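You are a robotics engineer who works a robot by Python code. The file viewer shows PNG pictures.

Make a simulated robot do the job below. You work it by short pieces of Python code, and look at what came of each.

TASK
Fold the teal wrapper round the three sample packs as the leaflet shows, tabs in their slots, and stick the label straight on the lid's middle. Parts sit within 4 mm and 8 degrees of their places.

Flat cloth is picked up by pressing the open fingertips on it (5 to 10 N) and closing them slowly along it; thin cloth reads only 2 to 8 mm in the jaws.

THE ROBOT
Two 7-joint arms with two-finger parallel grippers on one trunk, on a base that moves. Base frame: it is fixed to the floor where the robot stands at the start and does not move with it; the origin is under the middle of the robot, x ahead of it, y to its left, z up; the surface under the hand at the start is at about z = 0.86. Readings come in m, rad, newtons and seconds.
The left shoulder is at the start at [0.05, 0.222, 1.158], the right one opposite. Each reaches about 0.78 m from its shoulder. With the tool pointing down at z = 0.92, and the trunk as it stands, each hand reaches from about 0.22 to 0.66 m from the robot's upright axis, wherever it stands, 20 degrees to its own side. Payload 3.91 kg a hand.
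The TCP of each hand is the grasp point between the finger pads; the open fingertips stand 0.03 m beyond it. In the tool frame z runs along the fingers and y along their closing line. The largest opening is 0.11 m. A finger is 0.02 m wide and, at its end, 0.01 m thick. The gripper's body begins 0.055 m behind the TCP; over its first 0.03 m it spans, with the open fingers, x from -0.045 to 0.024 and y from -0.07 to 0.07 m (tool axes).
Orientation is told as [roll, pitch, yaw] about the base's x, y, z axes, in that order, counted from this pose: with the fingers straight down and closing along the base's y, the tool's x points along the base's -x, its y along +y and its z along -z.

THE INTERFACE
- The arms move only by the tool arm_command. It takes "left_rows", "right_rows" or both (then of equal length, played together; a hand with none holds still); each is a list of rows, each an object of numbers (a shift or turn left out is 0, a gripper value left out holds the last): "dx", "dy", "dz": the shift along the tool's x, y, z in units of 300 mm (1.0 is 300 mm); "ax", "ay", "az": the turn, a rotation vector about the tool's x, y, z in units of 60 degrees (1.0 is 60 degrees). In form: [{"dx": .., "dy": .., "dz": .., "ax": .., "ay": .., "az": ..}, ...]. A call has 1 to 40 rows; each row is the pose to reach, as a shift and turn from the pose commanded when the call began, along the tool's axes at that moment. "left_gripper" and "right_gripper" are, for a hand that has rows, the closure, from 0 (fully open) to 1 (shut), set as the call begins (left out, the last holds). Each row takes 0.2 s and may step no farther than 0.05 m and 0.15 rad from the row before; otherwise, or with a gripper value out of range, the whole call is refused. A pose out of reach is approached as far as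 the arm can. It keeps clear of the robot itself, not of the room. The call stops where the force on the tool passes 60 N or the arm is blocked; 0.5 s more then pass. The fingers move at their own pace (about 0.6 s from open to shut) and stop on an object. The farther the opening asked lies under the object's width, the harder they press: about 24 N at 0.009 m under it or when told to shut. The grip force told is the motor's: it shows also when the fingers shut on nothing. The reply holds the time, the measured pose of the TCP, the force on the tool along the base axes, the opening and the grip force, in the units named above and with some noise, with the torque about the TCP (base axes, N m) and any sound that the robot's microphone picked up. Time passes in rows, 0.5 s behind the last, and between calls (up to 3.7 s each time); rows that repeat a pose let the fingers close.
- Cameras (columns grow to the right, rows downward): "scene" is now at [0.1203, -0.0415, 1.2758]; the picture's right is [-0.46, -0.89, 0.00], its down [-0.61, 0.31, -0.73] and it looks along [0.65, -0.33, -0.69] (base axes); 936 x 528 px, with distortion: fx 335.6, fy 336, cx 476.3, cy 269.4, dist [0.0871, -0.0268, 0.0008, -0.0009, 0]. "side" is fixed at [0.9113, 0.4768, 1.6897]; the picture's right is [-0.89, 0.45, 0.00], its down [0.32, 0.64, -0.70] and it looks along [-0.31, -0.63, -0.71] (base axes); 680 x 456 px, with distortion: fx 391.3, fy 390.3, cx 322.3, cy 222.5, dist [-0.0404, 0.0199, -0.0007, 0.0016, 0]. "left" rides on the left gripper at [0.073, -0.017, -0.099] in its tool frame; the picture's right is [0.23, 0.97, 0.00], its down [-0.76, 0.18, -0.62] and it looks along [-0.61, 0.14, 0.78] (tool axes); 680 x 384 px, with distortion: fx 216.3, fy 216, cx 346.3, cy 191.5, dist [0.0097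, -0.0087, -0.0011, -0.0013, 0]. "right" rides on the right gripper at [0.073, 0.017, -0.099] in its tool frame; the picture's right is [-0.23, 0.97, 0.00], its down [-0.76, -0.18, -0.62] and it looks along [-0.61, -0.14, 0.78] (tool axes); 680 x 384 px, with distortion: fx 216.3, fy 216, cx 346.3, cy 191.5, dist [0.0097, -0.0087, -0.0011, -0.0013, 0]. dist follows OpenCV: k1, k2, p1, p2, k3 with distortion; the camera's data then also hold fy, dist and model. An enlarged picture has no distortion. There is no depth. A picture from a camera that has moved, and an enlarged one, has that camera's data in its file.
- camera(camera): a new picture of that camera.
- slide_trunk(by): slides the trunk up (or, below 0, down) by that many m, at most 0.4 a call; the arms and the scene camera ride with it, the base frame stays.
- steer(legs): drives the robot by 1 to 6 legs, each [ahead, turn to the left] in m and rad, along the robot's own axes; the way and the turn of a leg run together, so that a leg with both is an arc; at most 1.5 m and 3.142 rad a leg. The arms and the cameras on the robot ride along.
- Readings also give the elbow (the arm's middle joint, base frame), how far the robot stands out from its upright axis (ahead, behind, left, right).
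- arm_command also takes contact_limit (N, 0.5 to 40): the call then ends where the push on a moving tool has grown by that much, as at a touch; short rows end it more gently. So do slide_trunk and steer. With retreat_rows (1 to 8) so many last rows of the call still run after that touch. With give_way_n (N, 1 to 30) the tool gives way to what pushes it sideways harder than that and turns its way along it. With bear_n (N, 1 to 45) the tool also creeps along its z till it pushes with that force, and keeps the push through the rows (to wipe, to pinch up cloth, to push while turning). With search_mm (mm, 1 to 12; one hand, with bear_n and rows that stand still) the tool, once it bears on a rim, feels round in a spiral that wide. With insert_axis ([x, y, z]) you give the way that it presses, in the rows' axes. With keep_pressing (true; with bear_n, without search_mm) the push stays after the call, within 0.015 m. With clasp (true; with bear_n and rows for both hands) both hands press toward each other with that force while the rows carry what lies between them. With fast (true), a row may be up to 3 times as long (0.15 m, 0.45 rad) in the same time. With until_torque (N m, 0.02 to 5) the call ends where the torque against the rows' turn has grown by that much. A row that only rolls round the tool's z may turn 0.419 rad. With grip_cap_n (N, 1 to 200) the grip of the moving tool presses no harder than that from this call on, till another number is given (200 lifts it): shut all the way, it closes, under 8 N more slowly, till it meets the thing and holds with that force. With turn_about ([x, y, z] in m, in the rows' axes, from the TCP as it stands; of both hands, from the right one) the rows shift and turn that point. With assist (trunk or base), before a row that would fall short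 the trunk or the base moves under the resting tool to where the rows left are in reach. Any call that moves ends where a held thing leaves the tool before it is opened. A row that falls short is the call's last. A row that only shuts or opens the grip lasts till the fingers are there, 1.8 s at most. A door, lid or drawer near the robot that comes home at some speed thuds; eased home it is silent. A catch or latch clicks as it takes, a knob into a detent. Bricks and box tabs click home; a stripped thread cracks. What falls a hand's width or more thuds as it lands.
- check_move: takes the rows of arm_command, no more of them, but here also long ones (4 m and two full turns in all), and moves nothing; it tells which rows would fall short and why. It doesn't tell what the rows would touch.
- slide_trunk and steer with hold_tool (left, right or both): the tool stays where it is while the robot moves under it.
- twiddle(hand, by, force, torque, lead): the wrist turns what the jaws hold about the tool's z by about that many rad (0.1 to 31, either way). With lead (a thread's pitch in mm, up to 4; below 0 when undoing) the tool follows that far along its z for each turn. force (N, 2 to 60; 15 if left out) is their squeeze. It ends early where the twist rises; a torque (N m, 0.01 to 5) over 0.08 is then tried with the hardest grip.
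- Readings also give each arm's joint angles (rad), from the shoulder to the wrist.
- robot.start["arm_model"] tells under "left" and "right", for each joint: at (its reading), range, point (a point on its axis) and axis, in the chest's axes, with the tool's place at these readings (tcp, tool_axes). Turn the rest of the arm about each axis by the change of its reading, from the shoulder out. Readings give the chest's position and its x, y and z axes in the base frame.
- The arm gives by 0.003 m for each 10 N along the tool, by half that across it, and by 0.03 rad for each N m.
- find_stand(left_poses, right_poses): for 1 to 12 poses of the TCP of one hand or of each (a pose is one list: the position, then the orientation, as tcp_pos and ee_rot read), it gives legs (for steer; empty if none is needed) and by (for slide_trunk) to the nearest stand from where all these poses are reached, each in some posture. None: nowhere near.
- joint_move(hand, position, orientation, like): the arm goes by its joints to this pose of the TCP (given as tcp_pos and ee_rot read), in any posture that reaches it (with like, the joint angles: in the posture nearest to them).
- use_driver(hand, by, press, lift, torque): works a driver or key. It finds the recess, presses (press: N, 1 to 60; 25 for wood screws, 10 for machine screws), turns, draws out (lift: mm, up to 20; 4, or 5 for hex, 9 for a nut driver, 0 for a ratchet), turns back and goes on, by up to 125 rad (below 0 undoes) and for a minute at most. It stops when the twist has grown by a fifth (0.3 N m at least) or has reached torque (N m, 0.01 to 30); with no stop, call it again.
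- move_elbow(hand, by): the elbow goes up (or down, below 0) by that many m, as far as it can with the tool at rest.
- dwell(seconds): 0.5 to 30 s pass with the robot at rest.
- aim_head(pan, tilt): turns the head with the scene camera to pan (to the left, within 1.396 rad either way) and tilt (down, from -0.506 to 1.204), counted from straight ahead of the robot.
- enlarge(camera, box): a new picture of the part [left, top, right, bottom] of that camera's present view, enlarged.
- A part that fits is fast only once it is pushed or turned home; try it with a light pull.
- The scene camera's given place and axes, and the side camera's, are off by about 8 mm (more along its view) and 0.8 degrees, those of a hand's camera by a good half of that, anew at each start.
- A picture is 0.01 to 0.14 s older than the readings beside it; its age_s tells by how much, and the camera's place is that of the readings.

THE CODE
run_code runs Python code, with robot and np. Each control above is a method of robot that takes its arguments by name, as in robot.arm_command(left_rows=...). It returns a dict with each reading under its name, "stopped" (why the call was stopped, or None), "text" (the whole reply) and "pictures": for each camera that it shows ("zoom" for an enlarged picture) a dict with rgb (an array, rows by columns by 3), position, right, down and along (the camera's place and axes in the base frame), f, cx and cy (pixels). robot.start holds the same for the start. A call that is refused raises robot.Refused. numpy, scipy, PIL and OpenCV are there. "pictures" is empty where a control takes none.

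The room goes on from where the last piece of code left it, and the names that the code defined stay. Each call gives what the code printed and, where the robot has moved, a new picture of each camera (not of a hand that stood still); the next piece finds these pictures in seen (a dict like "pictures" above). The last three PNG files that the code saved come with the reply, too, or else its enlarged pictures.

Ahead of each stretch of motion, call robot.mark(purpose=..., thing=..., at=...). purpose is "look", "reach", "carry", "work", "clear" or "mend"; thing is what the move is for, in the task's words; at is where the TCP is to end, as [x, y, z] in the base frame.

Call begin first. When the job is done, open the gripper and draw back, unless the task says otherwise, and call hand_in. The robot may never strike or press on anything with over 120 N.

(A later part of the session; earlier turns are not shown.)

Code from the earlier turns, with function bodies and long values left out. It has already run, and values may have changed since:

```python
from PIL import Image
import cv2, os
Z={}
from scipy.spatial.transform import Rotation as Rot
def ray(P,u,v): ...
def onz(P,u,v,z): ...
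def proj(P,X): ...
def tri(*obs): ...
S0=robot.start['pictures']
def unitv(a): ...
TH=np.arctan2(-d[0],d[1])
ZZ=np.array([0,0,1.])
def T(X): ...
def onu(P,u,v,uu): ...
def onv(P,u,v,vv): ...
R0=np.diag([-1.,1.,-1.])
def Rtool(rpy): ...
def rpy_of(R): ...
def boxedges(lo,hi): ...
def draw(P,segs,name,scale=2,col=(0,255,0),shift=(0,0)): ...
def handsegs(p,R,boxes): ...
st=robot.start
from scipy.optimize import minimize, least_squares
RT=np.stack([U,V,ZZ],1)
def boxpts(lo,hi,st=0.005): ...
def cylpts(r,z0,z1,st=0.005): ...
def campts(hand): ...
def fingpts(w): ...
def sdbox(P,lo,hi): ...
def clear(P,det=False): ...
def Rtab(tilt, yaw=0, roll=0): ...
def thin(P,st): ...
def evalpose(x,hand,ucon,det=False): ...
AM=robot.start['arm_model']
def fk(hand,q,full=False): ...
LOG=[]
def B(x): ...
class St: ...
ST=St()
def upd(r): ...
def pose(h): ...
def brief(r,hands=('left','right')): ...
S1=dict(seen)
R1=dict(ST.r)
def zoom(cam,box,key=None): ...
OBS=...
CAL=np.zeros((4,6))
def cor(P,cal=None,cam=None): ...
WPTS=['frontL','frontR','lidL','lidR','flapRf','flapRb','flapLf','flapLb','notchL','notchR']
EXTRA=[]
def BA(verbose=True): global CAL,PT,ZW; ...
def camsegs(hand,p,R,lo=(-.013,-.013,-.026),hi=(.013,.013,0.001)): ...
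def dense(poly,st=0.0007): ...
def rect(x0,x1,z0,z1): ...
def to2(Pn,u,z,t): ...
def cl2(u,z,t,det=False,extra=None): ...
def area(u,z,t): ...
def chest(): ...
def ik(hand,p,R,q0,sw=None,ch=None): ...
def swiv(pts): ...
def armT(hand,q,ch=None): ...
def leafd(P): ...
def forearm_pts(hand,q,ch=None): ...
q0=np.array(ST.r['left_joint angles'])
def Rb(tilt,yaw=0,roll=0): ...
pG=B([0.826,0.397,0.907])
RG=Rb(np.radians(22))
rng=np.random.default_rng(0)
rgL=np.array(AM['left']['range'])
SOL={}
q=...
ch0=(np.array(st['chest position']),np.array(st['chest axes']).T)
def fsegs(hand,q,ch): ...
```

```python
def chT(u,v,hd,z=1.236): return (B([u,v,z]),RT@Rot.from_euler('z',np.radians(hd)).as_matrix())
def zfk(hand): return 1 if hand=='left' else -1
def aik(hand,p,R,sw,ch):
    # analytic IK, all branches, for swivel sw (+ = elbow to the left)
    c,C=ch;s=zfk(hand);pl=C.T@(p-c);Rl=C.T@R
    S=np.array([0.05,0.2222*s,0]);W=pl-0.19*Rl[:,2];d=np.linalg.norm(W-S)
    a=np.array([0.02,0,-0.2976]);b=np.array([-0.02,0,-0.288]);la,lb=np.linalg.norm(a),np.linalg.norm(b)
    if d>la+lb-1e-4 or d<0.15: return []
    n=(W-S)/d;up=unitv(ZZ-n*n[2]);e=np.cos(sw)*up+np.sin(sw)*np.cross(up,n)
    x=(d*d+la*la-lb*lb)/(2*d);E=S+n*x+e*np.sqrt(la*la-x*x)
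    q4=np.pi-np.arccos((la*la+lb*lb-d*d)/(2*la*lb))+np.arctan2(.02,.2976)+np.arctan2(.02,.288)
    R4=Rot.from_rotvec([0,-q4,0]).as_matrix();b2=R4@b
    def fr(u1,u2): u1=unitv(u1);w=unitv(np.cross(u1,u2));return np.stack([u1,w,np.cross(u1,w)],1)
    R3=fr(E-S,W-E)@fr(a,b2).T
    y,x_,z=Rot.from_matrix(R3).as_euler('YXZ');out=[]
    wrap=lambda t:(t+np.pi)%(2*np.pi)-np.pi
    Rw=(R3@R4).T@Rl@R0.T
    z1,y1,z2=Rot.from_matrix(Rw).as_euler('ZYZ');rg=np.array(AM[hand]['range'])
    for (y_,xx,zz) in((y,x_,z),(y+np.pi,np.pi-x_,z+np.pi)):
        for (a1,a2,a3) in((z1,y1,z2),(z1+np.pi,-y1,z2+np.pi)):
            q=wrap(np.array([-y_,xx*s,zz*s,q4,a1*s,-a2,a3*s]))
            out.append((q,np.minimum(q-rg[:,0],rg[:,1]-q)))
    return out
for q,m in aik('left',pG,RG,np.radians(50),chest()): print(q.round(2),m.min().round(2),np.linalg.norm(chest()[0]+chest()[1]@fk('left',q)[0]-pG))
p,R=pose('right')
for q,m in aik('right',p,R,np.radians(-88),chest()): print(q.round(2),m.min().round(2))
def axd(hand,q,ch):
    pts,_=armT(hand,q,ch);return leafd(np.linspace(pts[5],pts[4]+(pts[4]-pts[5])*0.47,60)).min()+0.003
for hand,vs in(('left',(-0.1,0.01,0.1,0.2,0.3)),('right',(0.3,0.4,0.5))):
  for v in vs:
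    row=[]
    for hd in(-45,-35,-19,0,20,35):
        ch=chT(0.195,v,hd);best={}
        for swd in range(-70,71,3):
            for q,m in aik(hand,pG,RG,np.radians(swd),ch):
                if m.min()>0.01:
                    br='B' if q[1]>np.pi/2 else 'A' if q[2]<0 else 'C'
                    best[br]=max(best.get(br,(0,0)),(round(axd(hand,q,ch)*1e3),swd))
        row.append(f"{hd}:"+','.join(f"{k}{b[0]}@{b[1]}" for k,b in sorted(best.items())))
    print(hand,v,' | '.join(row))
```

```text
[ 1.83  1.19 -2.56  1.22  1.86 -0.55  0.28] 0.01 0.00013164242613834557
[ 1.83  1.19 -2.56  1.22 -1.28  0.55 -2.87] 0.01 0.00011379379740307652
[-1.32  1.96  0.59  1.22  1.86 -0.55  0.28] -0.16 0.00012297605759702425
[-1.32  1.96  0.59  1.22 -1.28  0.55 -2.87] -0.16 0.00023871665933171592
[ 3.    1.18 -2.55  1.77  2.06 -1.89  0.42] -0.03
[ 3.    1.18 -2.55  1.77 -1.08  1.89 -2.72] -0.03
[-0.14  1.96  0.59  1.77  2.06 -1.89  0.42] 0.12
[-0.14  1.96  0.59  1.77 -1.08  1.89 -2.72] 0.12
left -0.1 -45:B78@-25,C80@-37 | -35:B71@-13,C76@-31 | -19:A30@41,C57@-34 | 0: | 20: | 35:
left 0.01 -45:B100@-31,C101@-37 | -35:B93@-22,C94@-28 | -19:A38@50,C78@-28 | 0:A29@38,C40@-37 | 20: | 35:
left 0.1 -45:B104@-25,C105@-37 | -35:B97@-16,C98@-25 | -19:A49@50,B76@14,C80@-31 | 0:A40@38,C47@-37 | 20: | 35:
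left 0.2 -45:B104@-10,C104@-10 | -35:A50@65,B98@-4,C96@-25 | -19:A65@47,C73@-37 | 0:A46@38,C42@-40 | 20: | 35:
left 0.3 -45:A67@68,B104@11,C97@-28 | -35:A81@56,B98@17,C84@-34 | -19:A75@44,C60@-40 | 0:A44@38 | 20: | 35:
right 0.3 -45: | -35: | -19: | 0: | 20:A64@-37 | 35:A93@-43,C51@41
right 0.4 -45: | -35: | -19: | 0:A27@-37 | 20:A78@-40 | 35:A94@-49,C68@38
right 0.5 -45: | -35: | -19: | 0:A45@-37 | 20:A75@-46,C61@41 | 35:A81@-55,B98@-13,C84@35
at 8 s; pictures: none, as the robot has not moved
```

```python
for v in (0.2,0.25,0.3,0.35,0.4,0.45):
    for hd in(-45,-35,-25,-15):
        h=np.radians(hd);u=0.352-(0.1*np.cos(h)+0.2*abs(np.sin(h)));ch=chT(u,v,hd);row=[]
        for swd in range(35,86,5):
            for q,m in aik('left',pG,RG,np.radians(swd),ch):
                if m.min()>0.0 and q[1]<np.pi/2 and q[5]>0: row.append(f"{swd}:{round(axd('left',q,ch)*1e3)}");qq=q
        print(v,hd,round(u,3),' '.join(row),qq.round(2))
```

```text
0.2 -45 0.14 75:21 80:12 85:3 [-0.62  1.33  0.34  1.5  -2.02  0.97 -2.39]
0.2 -35 0.155 60:47 65:40 70:32 75:24 80:15 85:5 [ 0.54  1.34 -0.84  1.48 -2.04  0.99 -2.32]
0.2 -25 0.177 50:61 55:55 60:49 65:42 70:34 75:26 80:17 85:7 [ 1.07  1.15 -1.39  1.45 -2.05  1.   -2.27]
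0.2 -15 0.204 45:66 50:61 55:56 60:50 65:43 70:35 75:27 80:18 85:8 [ 1.23  0.93 -1.58  1.42 -2.04  1.01 -2.24]
0.25 -45 0.14 65:45 70:37 75:28 80:18 85:8 [-0.2   1.37 -0.1   1.53 -2.07  1.01 -2.24]
0.25 -35 0.155 55:61 60:55 65:47 70:39 75:30 80:21 85:11 [ 0.86  1.27 -1.17  1.49 -2.08  1.02 -2.19]
0.25 -25 0.177 50:66 55:61 60:55 65:49 70:41 75:32 80:23 85:12 [ 1.17  1.05 -1.5   1.44 -2.07  1.03 -2.15]
0.25 -15 0.204 45:70 50:66 55:61 60:55 65:49 70:41 75:33 80:23 85:13 [ 1.28  0.82 -1.63  1.4  -2.07  1.04 -2.13]
0.3 -45 0.14 60:60 65:53 70:45 75:35 80:25 85:14 [ 0.38  1.36 -0.69  1.53 -2.1   1.04 -2.12]
0.3 -35 0.155 50:71 55:67 60:61 65:54 70:46 75:38 80:28 85:17 [ 1.05  1.17 -1.38  1.47 -2.1   1.06 -2.08]
0.3 -25 0.177 45:74 50:71 55:66 60:61 65:54 70:47 75:38 80:29 85:18 [ 1.24  0.93 -1.58  1.41 -2.08  1.06 -2.06]
0.3 -15 0.204 40:75 45:72 50:69 55:65 60:60 65:54 70:47 75:38 80:29 85:19 [ 1.31  0.69 -1.67  1.35 -2.07  1.07 -2.05]
0.35 -45 0.14 55:72 60:67 65:60 70:52 75:43 80:33 85:21 [ 0.81  1.29 -1.13  1.5  -2.12  1.08 -2.02]
0.35 -35 0.155 50:75 55:71 60:66 65:60 70:53 75:44 80:34 85:23 [ 1.17  1.05 -1.5   1.42 -2.1   1.08 -1.99]
0.35 -25 0.177 45:76 50:73 55:69 60:64 65:59 70:52 75:44 80:34 85:24 [ 1.28  0.79 -1.63  1.34 -2.08  1.09 -1.98]
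0.35 -15 0.204 40:75 45:73 50:70 55:66 60:62 65:56 70:50 75:42 80:33 85:23 [ 1.33  0.55 -1.7   1.27 -2.06  1.09 -1.99]
0.4 -45 0.14 50:80 55:76 60:71 65:66 70:59 75:50 80:40 85:28 [ 1.05  1.17 -1.37  1.44 -2.11  1.1  -1.94]
0.4 -35 0.155 45:79 50:77 55:73 60:69 65:64 70:57 75:49 80:39 85:29 [ 1.24  0.91 -1.57  1.34 -2.09  1.11 -1.93]
0.4 -25 0.177 40:77 45:75 50:73 55:70 60:65 65:60 70:54 75:46 80:38 85:27 [ 1.31  0.65 -1.66  1.24 -2.06  1.1  -1.94]
0.4 -15 0.204 40:72 45:71 50:68 55:65 60:61 65:56 70:50 75:43 80:35 85:25 [ 1.34  0.4  -1.72  1.15 -2.04  1.1  -1.96]
0.45 -45 0.14 50:81 55:78 60:74 65:69 70:62 75:55 80:45 85:34 [ 1.17  1.03 -1.49  1.35 -2.1   1.12 -1.88]
0.45 -35 0.155 45:78 50:76 55:73 60:69 65:64 70:58 75:51 80:42 85:32 [ 1.29  0.76 -1.62  1.23 -2.07  1.12 -1.9 ]
0.45 -25 0.177 40:73 45:71 50:69 55:66 60:63 65:58 70:52 75:46 80:38 85:29 [ 1.33  0.49 -1.69  1.1  -2.04  1.11 -1.92]
0.45 -15 0.204 35:67 40:66 45:64 50:62 55:59 60:56 65:51 70:46 75:40 80:33 85:25 [ 1.35  0.23 -1.73  0.98 -2.01  1.1  -1.96]
at 8 s; pictures: none, as the robot has not moved
```

```python
dv=unitv((PT['frontL']-PT['frontR'])+(PT['lidL']-PT['lidR'])+(PT['flapLf']-PT['flapRf'])*2+(PT['flapLb']-PT['flapRb'])*2);dv[2]=0
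du=unitv(PT['lidL']+PT['lidR']-PT['frontL']-PT['frontR'])
yawW=(np.arctan2(-dv[0],dv[1])*2+np.arctan2(du[1],du[0]))/3;print(np.degrees([np.arctan2(-dv[0],dv[1]),np.arctan2(du[1],du[0]),yawW-TH]))
RW=Rot.from_euler('z',yawW).as_matrix();OW=(PT['flapLf']+PT['flapRf']+PT['flapLb']+PT['flapRb'])/4;OW[2]=ZW
def Wc(X): return RW.T@(np.array(X)-OW)
def Wb(x): return OW+RW@np.array(x,float)
for n in WPTS: print(n,(Wc(PT[n])*1e3).round(1))
def ortho(P,z=0,xr=(-0.07,0.21),yr=(-0.2,0.2),res=0.0003,fr=None):
    xs=np.arange(xr[1],xr[0],-res);ys=np.arange(yr[1],yr[0],-res)
    X,Y=np.meshgrid(xs,ys,indexing='ij');G=np.stack([X.ravel(),Y.ravel(),np.full(X.size,z)],1)
    o,Rr=fr or (OW,RW)
    Pc=cor(P) if 'cam' in P else P
    c=(G@Rr.T+o-Pc['position'])@np.stack([Pc['right'],Pc['down'],Pc['along']],1)
    x=c[:,0]/c[:,2];y=c[:,1]/c[:,2]
    if 'dist' in Pc:
        k1,k2,p1,p2,k3=Pc['dist'];r2=x*x+y*y;g=1+k1*r2+k2*r2*r2
        x,y=x*g+2*p1*x*y+p2*(r2+2*x*x),y*g+p1*(r2+2*y*y)+2*p2*x*y
    mu=(x*Pc['f']+Pc['cx']).reshape(X.shape).astype(np.float32);mv=(y*Pc.get('fy',Pc['f'])+Pc['cy']).reshape(X.shape).astype(np.float32)
    return cv2.remap(np.ascontiguousarray(P['rgb']),mu,mv,cv2.INTER_CUBIC),xs,ys
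def gridsave(im,xs,ys,name,step=0.01):
    im=im.copy()
    for x in np.arange(np.ceil(xs[-1]/step),xs[0]/step)*step:
        i=int(round((x-xs[0])/(xs[1]-xs[0])));cv2.line(im,(0,i),(12,i),(0,0,0),1);cv2.putText(im,f'{x*1e3:.0f}',(14,i+4),0,0.4,(0,0,0),1,cv2.LINE_AA)
    for y in np.arange(np.ceil(ys[-1]/step),ys[0]/step)*step:
        j=int(round((y-ys[0])/(ys[1]-ys[0])));cv2.line(im,(j,0),(j,12),(0,0,0),1);cv2.putText(im,f'{y*1e3:.0f}',(j-12,24),0,0.35,(0,0,0),1,cv2.LINE_AA)
    Image.fromarray(im).save(name)
im,xs,ys=ortho(Z['C1a']);gridsave(im,xs,ys,'o1.png')
from scipy.ndimage import gaussian_filter1d as gf1
from scipy.signal import find_peaks
for k in('C1a','L1a','S1a'):
    im,xs,ys=ortho(Z[k]);g=im[...,1].astype(float)
    pr=gf1(g[:,(abs(ys)<0.08)].mean(1),5);pk,_=find_peaks(-pr,prominence=2);print(k,'x creases',(xs[pk]*1e3).round(1))
    pr=gf1(g[abs(xs)<0.025].mean(0),4);pk,_=find_peaks(-pr,prominence=2);print(k,'y creases',(ys[pk]*1e3).round(1))
    r_=im[...,0].astype(float)-im[...,2]
    for yc in(0.056,0,-0.056):
        pr=np.abs(np.gradient(gf1(r_[:,abs(ys-yc)<0.008].mean(1),1.5)));pk,_=find_peaks(pr,height=2.5);print('  x edges',yc,(xs[pk]*1e3).round(1))
    for xc in(0,-0.044,0.1985):
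        pr=np.abs(np.gradient(gf1(r_[abs(xs-xc)<(0.01 if xc==0 else 0.0007)].mean(0),1.5)));pk,_=find_peaks(pr,height=2.5);print('  y edges',xc,(ys[pk]*1e3).round(1))
```

```text
[-33.1023 -33.1428  -8.1615]
frontL [-54.2  86.3  -0.3]
frontR [-54.3 -86.2  -0. ]
lidL [196.1  86.7   0.3]
lidR [196.1 -86.8   0.3]
flapRf [ -27.8 -189.1   -0.1]
flapRb [  28.  -189.4    0.1]
flapLf [-28.2 189.1   0.1]
flapLb [ 28.  189.4  -0.2]
notchL [40.3 86.8  0.2]
notchR [ 39.8 -86.9  -0.2]
C1a x creases [164.1  78.3  42.9   0.9 -21.9 -40.8 -53.7]
C1a y creases [ 119.9   86.6   53.     5.6  -13.6  -86.2 -118.9]
  x edges 0.056 [199.8  33.3  30.   26.4  22.5  18.3  14.7  11.1   6.9   3.3  -0.3  -4.2  -8.4 -12.  -16.2 -20.1 -23.7 -27.3 -31.2 -40.8 -44.4 -54.3]
  x edges 0 [199.8  33.3  29.7  26.1  22.8  18.6  15.   11.4   6.6   3.3  -0.6  -8.1 -12.  -15.9 -20.1 -23.7 -30.9 -40.8 -44.4 -54.3]
  x edges -0.056 [199.8  33.3  26.7  22.8  18.9  15.   11.1   7.2   3.3  -0.3  -4.2  -8.1 -12.  -15.9 -19.8 -23.4 -27.3 -30.9 -40.8 -44.4 -54.3]
  y edges 0 [ 190.1   81.2   34.1   24.2  -23.2  -33.1  -80.2 -189.4]
  y edges -0.044 [183.2  87.2  70.7  40.4  15.5 -14.5 -40.  -69.7 -86.5]
  y edges 0.1985 [  87.2   68.6   42.5   13.4  -12.7  -41.8  -67.9  -86.5 -146.2]
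L1a x creases [178.8 162.6  77.1  41.7   0.  -23.1]
L1a y creases [ 145.4  118.7   85.1   51.8    4.4  -14.2  -87.1 -119.8 -162.4]
  x edges 0.056 [208.5 207.  198.3  32.1  28.8  25.5  21.3  17.4  13.5   9.9   5.7   2.1  -1.5  -5.4  -9.3 -13.2 -17.1 -21.3 -24.6 -28.5 -32.1 -41.7 -45.3 -50.1]
  x edges 0 [198.3  32.1  28.8  24.9  21.6  17.4  13.8  10.5   5.4   2.1  -1.8  -5.4  -9.3 -12.9 -17.1 -21.3 -24.6 -28.5 -32.1 -41.4 -45.3 -47.7]
  x edges -0.056 [198.3  32.1  28.8  25.5  21.6  17.7  13.8   9.9   5.7   2.1  -1.5  -5.4  -9.  -12.9 -17.1 -21.  -24.3 -28.8 -32.1 -41.4 -45. ]
  y edges 0 [ 188.6   80.    32.9   23.   -24.4  -34.3  -81.1 -190. ]
  y edges -0.044 [ 85.7  69.2  39.2  14.3 -15.7 -40.9 -70.6 -87.1]
  y edges 0.1985 [  66.8   41.9   12.2  -13.3  -43.3  -68.5 -143.8]
S1a x creases [163.8  78.3  42.9   1.5 -21.6]
S1a y creases [ 189.8  119.    52.7    4.7  -14.5  -86.8 -119.5 -162.4]
  x edges 0.056 [199.2  33.3  30.3  26.7  22.5  18.9  15.   11.4   6.9   3.3   0.   -3.9  -8.1 -11.7 -15.9 -19.8 -23.4 -27.  -30.6 -40.2 -44.1 -53.7]
  x edges 0 [199.2  33.3  30.   26.1  22.8  18.9  15.   11.7   6.9   3.3  -0.3  -7.8 -11.7 -15.9 -19.8 -23.4 -27.  -30.6 -40.2 -44.1 -53.7]
  x edges -0.056 [199.2  33.3  26.7  22.8  18.9  15.   11.1   7.2   3.3  -0.3  -4.2  -7.8 -11.7 -15.9 -19.8 -23.4 -27.3 -30.6 -40.2 -44.1 -53.7]
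  y edges 0 [ 188.9   80.3   33.2   23.3  -24.1  -34.   -80.8 -189.7]
  y edges -0.044 [195.5  86.9  70.1  40.4  14.9 -14.8 -40.3 -86.5]
  y edges 0.1985 [ 66.8  40.7  11.6 -14.2 -43.3 -69.4]
at 8 s; pictures: o1.png
```

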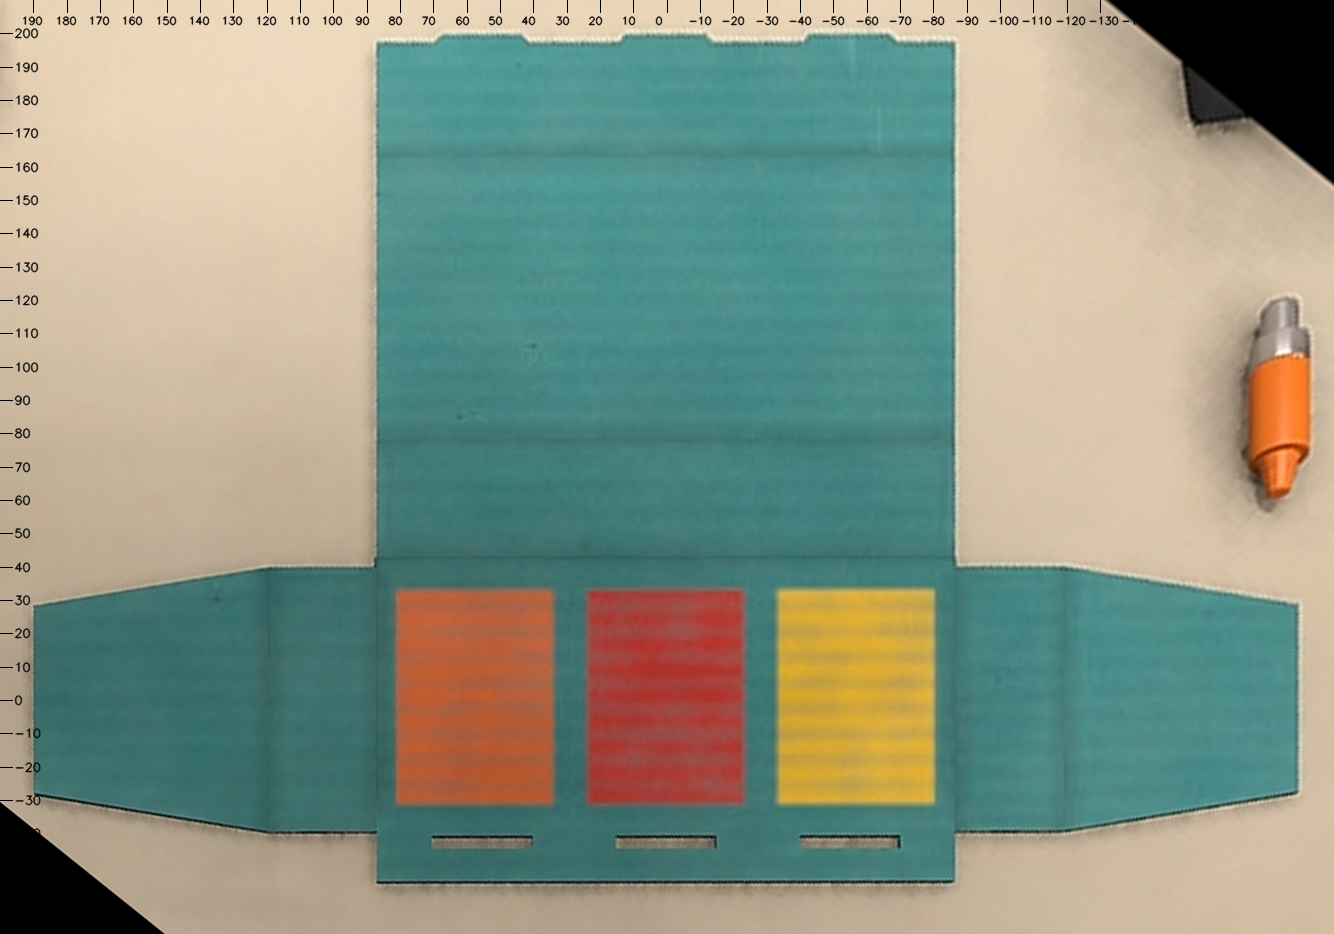

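```python
from scipy.interpolate import PchipInterpolator
from scipy.spatial.transform import Slerp
def rvec(Ra,Rb_): return Rot.from_matrix(Ra.T@Rb_).as_rotvec()
def curve(wps,v=0.04,w=0.135):
    P=np.array([a[0] for a in wps]);Rs=Rot.from_matrix(np.array([a[1] for a in wps]))
    c=[max(np.linalg.norm(P[i+1]-P[i])/v,(Rs[i].inv()*Rs[i+1]).magnitude()/w,1e-3) for i in range(len(P)-1)]
    s=np.concatenate([[0],np.cumsum(c)]);fp=PchipInterpolator(s,P);fr=Slerp(s,Rs)
    ss=np.linspace(0,s[-1],600);ss[-1]=s[-1];return fp(ss),fr(ss)
def sample(wps,v=0.04,w=0.135,n=None,ramp=2.0):
    P,Rs=curve(wps,v,w)
    c=np.maximum(np.linalg.norm(np.diff(P,axis=0),axis=1)/v,(Rs[:-1].inv()*Rs[1:]).magnitude()/w)+1e-9
    s=np.concatenate([[0],np.cumsum(c)]);L=s[-1]
    if n is None: n=max(2,int(np.ceil(L+min(ramp,L+0.5))))
    k=np.arange(n)+0.5;sp=np.minimum(1,np.minimum(k,n-k)/max(ramp,1e-6));t=np.cumsum(sp)/sp.sum()*L
    f=np.interp(t,s,np.arange(len(s)));fr=Slerp(np.arange(len(s)),Rs)
    return [(np.array([np.interp(a,np.arange(len(s)),P[:,j]) for j in range(3)]),fr(a).as_matrix()) for a in np.minimum(f,len(s)-1)]
def torows(p0,Rr,poses):
    out=[]
    for p,R in poses:
        d=Rr.T@(p-p0)/0.3;a=rvec(Rr,R)/(np.pi/3)
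        out.append(dict(zip(('dx','dy','dz','ax','ay','az'),[float(x) for x in np.concatenate([d,a])])))
    return out
def gv(w): return float(np.clip(1-w/0.11,0,1))
def plan(L=None,R=None,v=0.04,w=0.135,n=None,hold=0,ramp=2.0,start=None):
    tr={h:[(start or {}).get(h) or pose(h)]+list(x) for h,x in(('left',L),('right',R)) if x is not None}
    if n is None: n=max(len(sample(x,v,w,None,ramp)) for x in tr.values())
    out={}
    for h,x in tr.items():
        ps=sample(x,v,w,n,ramp);ps+=[ps[-1]]*hold;out[h+'_rows']=torows(*x[0],ps)
    return out
def go(L=None,R=None,gl=None,gr=None,v=0.04,w=0.135,n=None,hold=0,ramp=2.0,start=None,show=True,**kw):
    a=plan(L,R,v,w,n,hold,ramp,start)
    if gl is not None: a['left_gripper']=gv(gl)
    if gr is not None: a['right_gripper']=gv(gr)
    r=upd(robot.arm_command(**a,**kw));LOG.append({k:x for k,x in r.items() if k!='pictures'})
    if show:
        brief(r,[h for h in('left','right') if h+'_rows' in a])
        for h,x in(('left',L),('right',R)):
            if x is not None: print('  err mm',((pose(h)[0]-x[-1][0])@RT*1e3).round(1),'deg',np.degrees(Rot.from_matrix(pose(h)[1]@x[-1][1].T).as_rotvec()@RT).round(2),'q',r[h+'_joint angles'])
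    return r
def chk(L=None,R=None,**k): print(robot.check_move(**plan(L,R,**k))['text'])
def grip(h,w,n=3,**kw):
    r=upd(robot.arm_command(**{h+'_rows':[{}]*n,h+'_gripper':gv(w)},**kw));brief(r,[h]);return r
def Ry(yawdeg,tilt=0,roll=0): return Rb(np.radians(tilt),np.radians(yawdeg),np.radians(roll))
YW=np.degrees(yawW-TH)
cY=(PT['Ya']+PT['Yb']+PT['Yc']+PT['Yd'])/4;d=T(PT['Yc']+PT['Yd']-PT['Ya']-PT['Yb']);aY=np.degrees(np.arctan2(d[1],d[0]));print(T(cY),aY)
hov=np.array([cY[0],cY[1],0.955])
chk(R=[(hov+[0,0,0.05],Ry(aY+15)),(hov,Ry(aY)),(hov-[0,0,0.06],Ry(aY))])
for yw,p in((aY,hov),(YW,Wb([0,-0.0565,0.036]))):
    for sw in(-90,-75):
        print([(q.round(2),m.min().round(2)) for q,m in aik('right',p,Ry(yw),np.radians(sw),chest()) if q[5]>0])
```

```text
[ 0.533  -0.491   0.8909] -134.46741082409176
right hand would fall short: row 18, 19 (row 18: joint 1, 2 at its end (1 is at the shoulder); short by 0.014 m and 0.0 rad; another posture of the arm reaches the last pose; with assist the robot looks for a place from which the rows are in reach)
[(array([ 1.29,  1.02, -1.46,  1.45, -1.7 ,  1.43, -0.7 ]), np.float64(0.58)), (array([-1.85,  2.13,  1.69,  1.45, -1.7 ,  1.43, -0.7 ]), np.float64(-0.7))]
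[(array([ 1.6 ,  1.  , -1.92,  1.45, -1.51,  1.25, -0.69]), np.float64(0.64)), (array([-1.54,  2.15,  1.22,  1.45, -1.51,  1.25, -0.69]), np.float64(-0.39))]
[(array([ 1.25,  0.72, -1.7 ,  1.94, -1.93,  1.35, -2.06]), np.float64(0.57)), (array([-1.89,  2.43,  1.44,  1.94, -1.93,  1.35, -2.06]), np.float64(-0.74))]
[(array([ 1.52,  0.65, -2.02,  1.94, -1.8 ,  1.14, -1.99]), np.float64(0.54)), (array([-1.63,  2.49,  1.12,  1.94, -1.8 ,  1.14, -1.99]), np.float64(-0.47))]
at 8 s; pictures: scene, side
```

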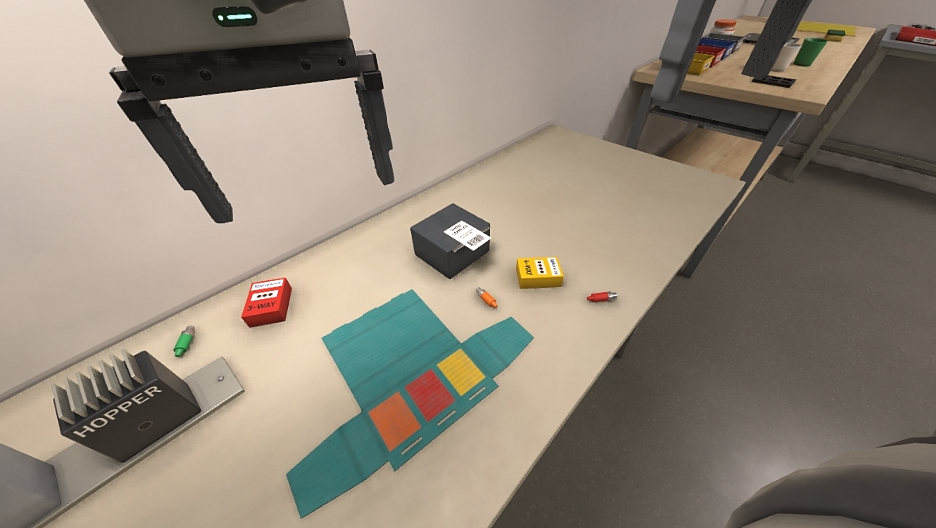

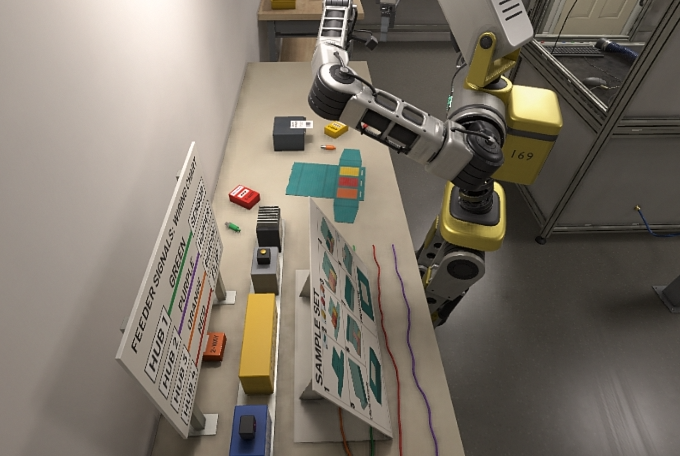

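```python
hov=np.array([cY[0],cY[1],0.965])
qa=np.array(ST.r['right_joint angles']);qb=[q for q,m in aik('right',hov,Ry(aY),np.radians(-85),chest()) if q[5]>0 and m.min()>0][0]
c,C=chest()
for s in np.linspace(0,1,9):
    q=qa+(qb-qa)*s;t,Rt=fk('right',q);print(T(c+C@t),(C@Rt[:,2])@RT,armT('right',q)[0][3])
print(qb)
```

```text
[ 0.3831 -0.4742  1.2607] [-0.0026 -0.0012 -1.    ] [ 0.1119 -0.4831  1.3534]
[ 0.3706 -0.5153  1.2238] [ 0.0554  0.0704 -0.996 ] [ 0.0893 -0.4896  1.3208]
[ 0.3677 -0.5415  1.1759] [ 0.1001  0.1411 -0.9849] [ 0.0806 -0.4957  1.2844]
[ 0.3779 -0.5516  1.1229] [ 0.124   0.2038 -0.9711] [ 0.0861 -0.5012  1.2489]
[ 0.4008 -0.5469  1.0717] [ 0.1233  0.2482 -0.9608] [ 0.1048 -0.5058  1.2186]
[ 0.4326 -0.5313  1.0278] [ 0.0997  0.2615 -0.96  ] [ 0.1344 -0.5089  1.1975]
[ 0.4679 -0.5115  0.9944] [ 0.0619  0.2305 -0.9711] [ 0.1712 -0.5097  1.1883]
[ 0.5022 -0.4954  0.9731] [ 0.0235  0.1445 -0.9892] [ 0.2111 -0.5074  1.1924]
[ 0.5331 -0.491   0.9651] [-0.0001 -0.0001 -1.    ] [ 0.2498 -0.5013  1.2099]
[ 1.4259  1.0237 -1.6274  1.4591 -1.6266  1.3833 -0.6875]
at 8 s; pictures: none, as the robot has not moved
```

```python
robot.mark(purpose='reach',thing='yellow sample pack',at=[cY[0],cY[1],0.896])
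r=upd(robot.joint_move(hand='right',position=[float(x) for x in hov],orientation=[float(x) for x in rpy_of(Ry(aY))],like=[float(x) for x in qb]));brief(r,['right']);print(r['right_joint angles'],r['chest position'])
def shot(cam,key=None):
    P=robot.camera(camera=cam)['pictures'][cam];P['cam']=cam
    if key: Z[key]=P
    return P
def packsegs(c,yawdeg,Rm=None):
    Rm=RT@Rot.from_euler('z',np.radians(yawdeg)).as_matrix() if Rm is None else Rm
    return [(c+Rm@a,c+Rm@b) for a,b in boxedges((-.04,-.0275,-.015),(.04,.0275,.015))]
def around(cam,pts,pad=15):
    P=cor(shot(cam));q=proj(P,pts);h,w=P['rgb'].shape[:2]
    return [max(0,q[:,0].min()-pad),max(0,q[:,1].min()-pad),min(w,q[:,0].max()+pad),min(h,q[:,1].max()+pad)]
sg=packsegs(np.array([cY[0],cY[1],0.8755]),aY)
zoom('right',around('right',np.array(sg).reshape(-1,3)),'Y1');draw(cor(Z['Y1']),sg,'y1.png')
```

```text
t 12.2 stopped: None
right T [ 0.5327 -0.4919  0.9641] rot [-0.004, 0.002, -2.783] F [-0.2, 0.1, 0.9] M [0.0, -0.01, -0.02] w 0.1098 gf 0.2 elb [ 0.2469 -0.5012  1.207 ]
  > stops so far: 1
[1.382, 1.021, -1.569, 1.456, -1.648, 1.401, -0.689] [0.1815, -0.0742, 1.2378]
at 12 s; pictures: scene, right, side, y1.png
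```

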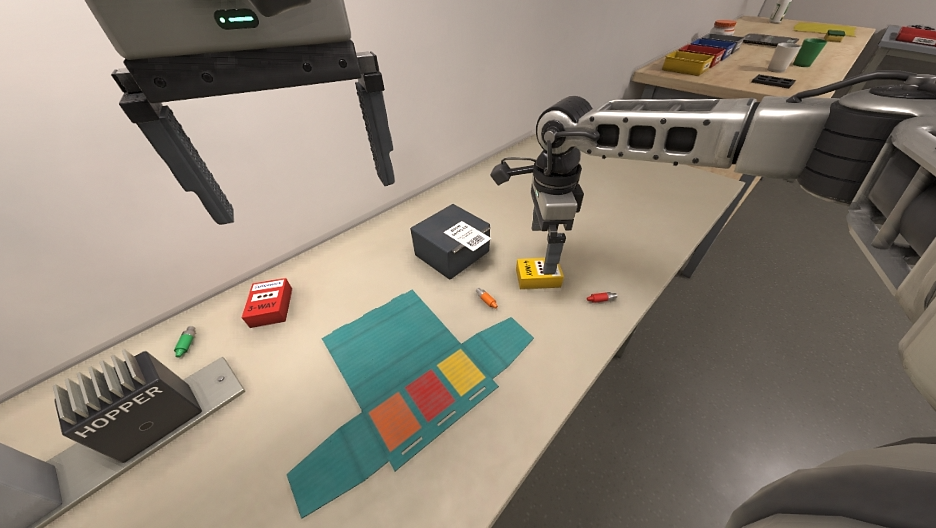

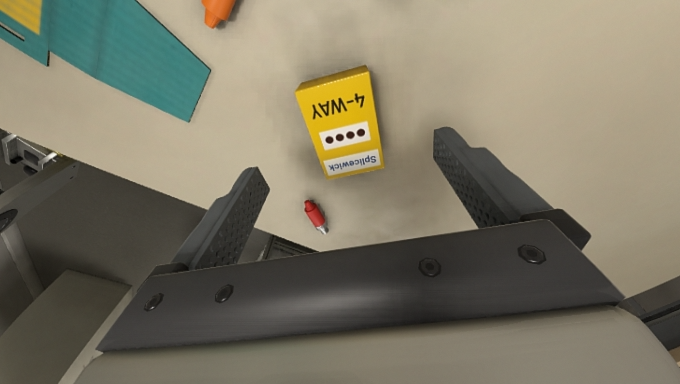

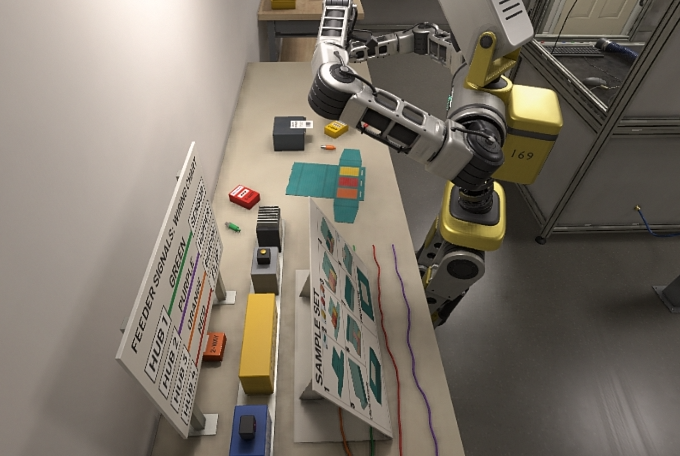

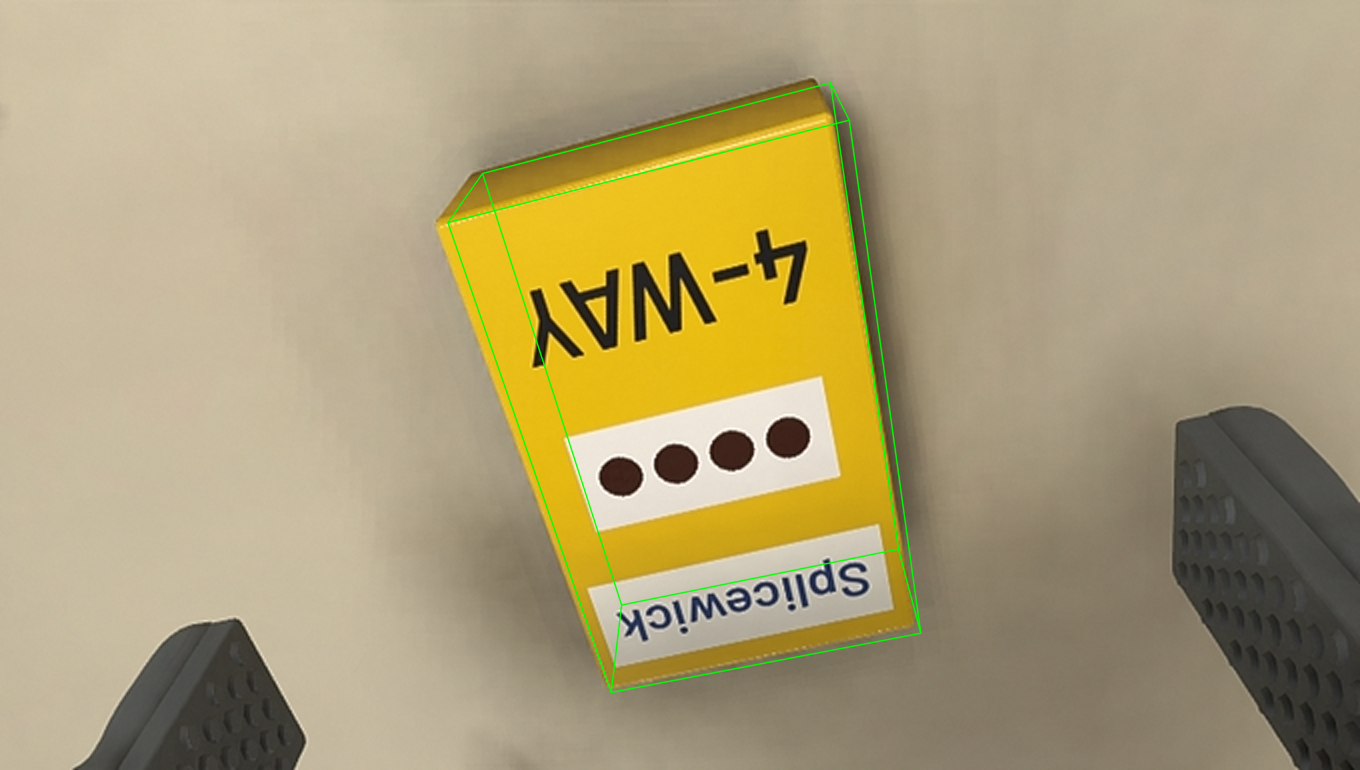

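```python
h2=lambda x,y:((x+.5)/2-.5,(y+.5)/2-.5)
OBS['Y1']=dict(Ya=h2(831,115),Yb=h2(436,224),Yc=h2(917,626),Yd=h2(608,691),Yb0=h2(476,172))
zoom('right',[100,0,260,130],'Y2')
zoom('left',[190,110,490,230],'LF')
```

```text
at 12 s; pictures: 041_zoom.png, 042_zoom.png
```

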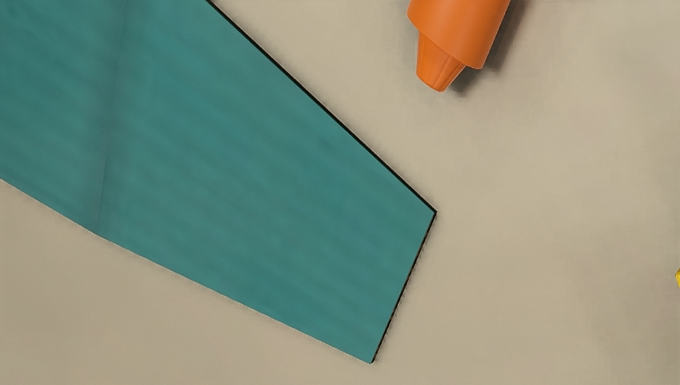

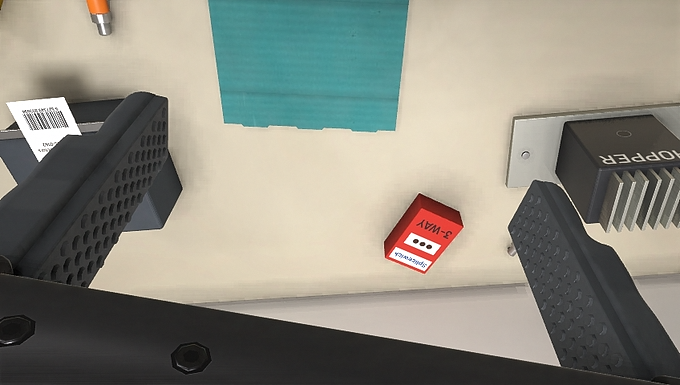

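```python
OBS['Y2']=dict(flapRb=(434,212),flapRf=(371,363))
OBS['LF']=dict(lidR=(224,123),lidL=(395,130))
del OBS['C1c']['Rc']; del OBS['c1']['Rc']
def tipobs(key,w,uv):
    p,R=Z[key]['hand']
    def g(X,zw,cal):
        pts=np.array([[.009,w/2,.0295],[-.009,w/2,.0295],[.009,-w/2,.0295],[-.009,-w/2,.0295]])@R.T+p
        return ((proj(cor(Z[key],cal),pts)-np.array(uv))/(Z[key]['f']*0.0005/0.15)).ravel()
    return g
EXTRA[:]=[tipobs('Y1',0.11,[h2(1177,423),h2(1173,572),h2(238,620),h2(305,742)]),tipobs('LF',0.11,[(534,180),(508,228),(167,98),(168,155)])]
print([g(None,None,CAL) for g in EXTRA])
BA(False);print(CAL*1e3,ZW);print([g(None,None,CAL) for g in EXTRA])
for n in ['Ya','Yb','Yc','Yd','Oa','Ob','chBR','ybBR','leafTR']+WPTS: print(n,T(PT[n]),(Wc(PT[n])*1e3).round(1))
```

```text
[array([-0.8616,  4.4059, -0.5145,  1.3195,  8.5819,  2.3232,  6.9456, -0.6109]), array([ 1.4661, -0.3003,  2.2264, -2.4783,  6.7703,  1.2877,  5.6135,  0.0236])]
[[ -2.506    6.3956  12.701  -20.6711  -3.5778   7.7066]
 [ -1.7363  -4.3249   1.8903  -0.6735   2.416   -1.9199]
 [  1.4428   2.1317  -3.4836  -3.25    -1.2118 -10.1803]
 [ -0.4914  -0.6779   8.8985  10.3376   5.8746   0.0339]] 0.8615156919503616
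[array([ 0.1769,  3.1009,  0.4188,  0.7114,  5.9094,  1.8353,  4.6197, -0.551 ]), array([ 2.1593, -0.1982,  2.6655, -1.9778,  4.3525,  0.3561,  3.2315, -0.2634])]
Ya [ 0.5795 -0.4799  0.8895] [ 110.4 -278.5   27.1]
Yb [ 0.5404 -0.4426  0.89  ] [  66.4 -247.2   27.7]
Yc [ 0.5257 -0.5371  0.89  ] [  65.3 -342.8   27.7]
Yd [ 0.486  -0.4999  0.8902] [  20.7 -311.6   27.8]
Oa [0.8346 0.4252 0.8909] [234.4 653.6  28.5]
Ob [0.8323 0.3706 0.8904] [239.9 599.2  28. ]
chBR [0.8428 0.1996 0.9874] [274.6 431.5 125. ]
ybBR [0.7745 0.3144 0.9602] [190.7 535.3  97.8]
leafTR [0.6343 0.1736 1.1227] [ 71.9 376.2 260.3]
frontL [ 0.4678 -0.0948  0.8613] [-54.8  86.8  -1.1]
frontR [ 0.4435 -0.2653  0.8616] [-54.6 -85.4  -0.8]
lidL [ 0.7153 -0.1295  0.8616] [195.1  87.6  -0.8]
lidR [ 0.6909 -0.3008  0.8616] [195.3 -85.5  -0.8]
flapRf [ 0.4553 -0.3709  0.8613] [ -28.  -188.3   -1. ]
flapRb [ 0.5103 -0.3787  0.8616] [  27.6 -188.2   -0.8]
flapLf [0.508  0.0033 0.8617] [-29.  189.6  -0.6]
flapLb [ 0.5636 -0.0042  0.8615] [ 27.1 190.   -0.9]
notchL [ 0.5614 -0.1076  0.8617] [39.6 87.4 -0.6]
notchR [ 0.5365 -0.2792  0.8613] [ 39.4 -86.   -1.1]
at 12 s; pictures: none, as the robot has not moved
```

```python
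MOUNT={}
for h in('left','right'):
    ms=[]
    for P,rr in((S0[h],st),(S1[h],R1)):
        p,R=np.array(rr[h+'_tcp_pos']),Rtool(rr[h+'_ee_rot']);M=np.stack([P['right'],P['down'],P['along']],1)
        ms.append((R.T@(P['position']-p),R.T@M));print(h,ms[-1][0],ms[-1][1].T.ravel())
    MOUNT[h]=(np.mean([m[0] for m in ms],0),Rot.from_matrix([m[1] for m in ms]).mean().as_matrix())
def handof(P):
    o,M=MOUNT[P['cam']];R=Rot.from_matrix(np.stack([P['right'],P['down'],P['along']],1)).as_matrix()@M.T;return np.array(P['position'])-R@o,R
for k in('Y1','Y2','LF'):
    a=handof(Z[k]);print(k,(a[0]-Z[k]['hand'][0])*1e3,np.degrees(rvec(Z[k]['hand'][1],a[1])))
for i in range(3):
    r=robot.camera(camera='right');P=dict(r['pictures']['right'],cam='right');print(T(handof(P)[0]),rpy_of(handof(P)[1]))
print(r['text'])
```

```text
left [ 0.0733 -0.0179 -0.0984] [ 0.2283  0.9735 -0.0011 -0.7626  0.1782 -0.6219 -0.6053  0.1428  0.7831]
left [ 0.0733 -0.0198 -0.0976] [ 0.2264  0.9741  0.0003 -0.7624  0.1773 -0.6224 -0.6063  0.1406  0.7827]
right [ 0.0718  0.018  -0.099 ] [-0.2264  0.974  -0.0019 -0.7609 -0.1781 -0.6239 -0.6081 -0.1397  0.7814]
right [ 0.0732  0.0193 -0.0962] [-0.2266  0.974  -0.0002 -0.7617 -0.1774 -0.6232 -0.607  -0.1411  0.782 ]
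Y1 [1.7664 2.5625 1.9619] [0.025  0.0292 0.0048]
Y2 [1.7664 2.5625 1.9619] [0.025  0.0292 0.0048]
LF [-0.563  -0.8891 -0.4775] [-0.1747 -0.1071 -0.1059]
[ 0.5333 -0.4888  0.9661] [-0.0044  0.0025 -2.7831]
[ 0.5333 -0.4888  0.9661] [-0.0044  0.0025 -2.7831]
[ 0.5333 -0.4888  0.9661] [-0.0044  0.0025 -2.7831]
taken
at 12 s; pictures: none, as the robot has not moved
```

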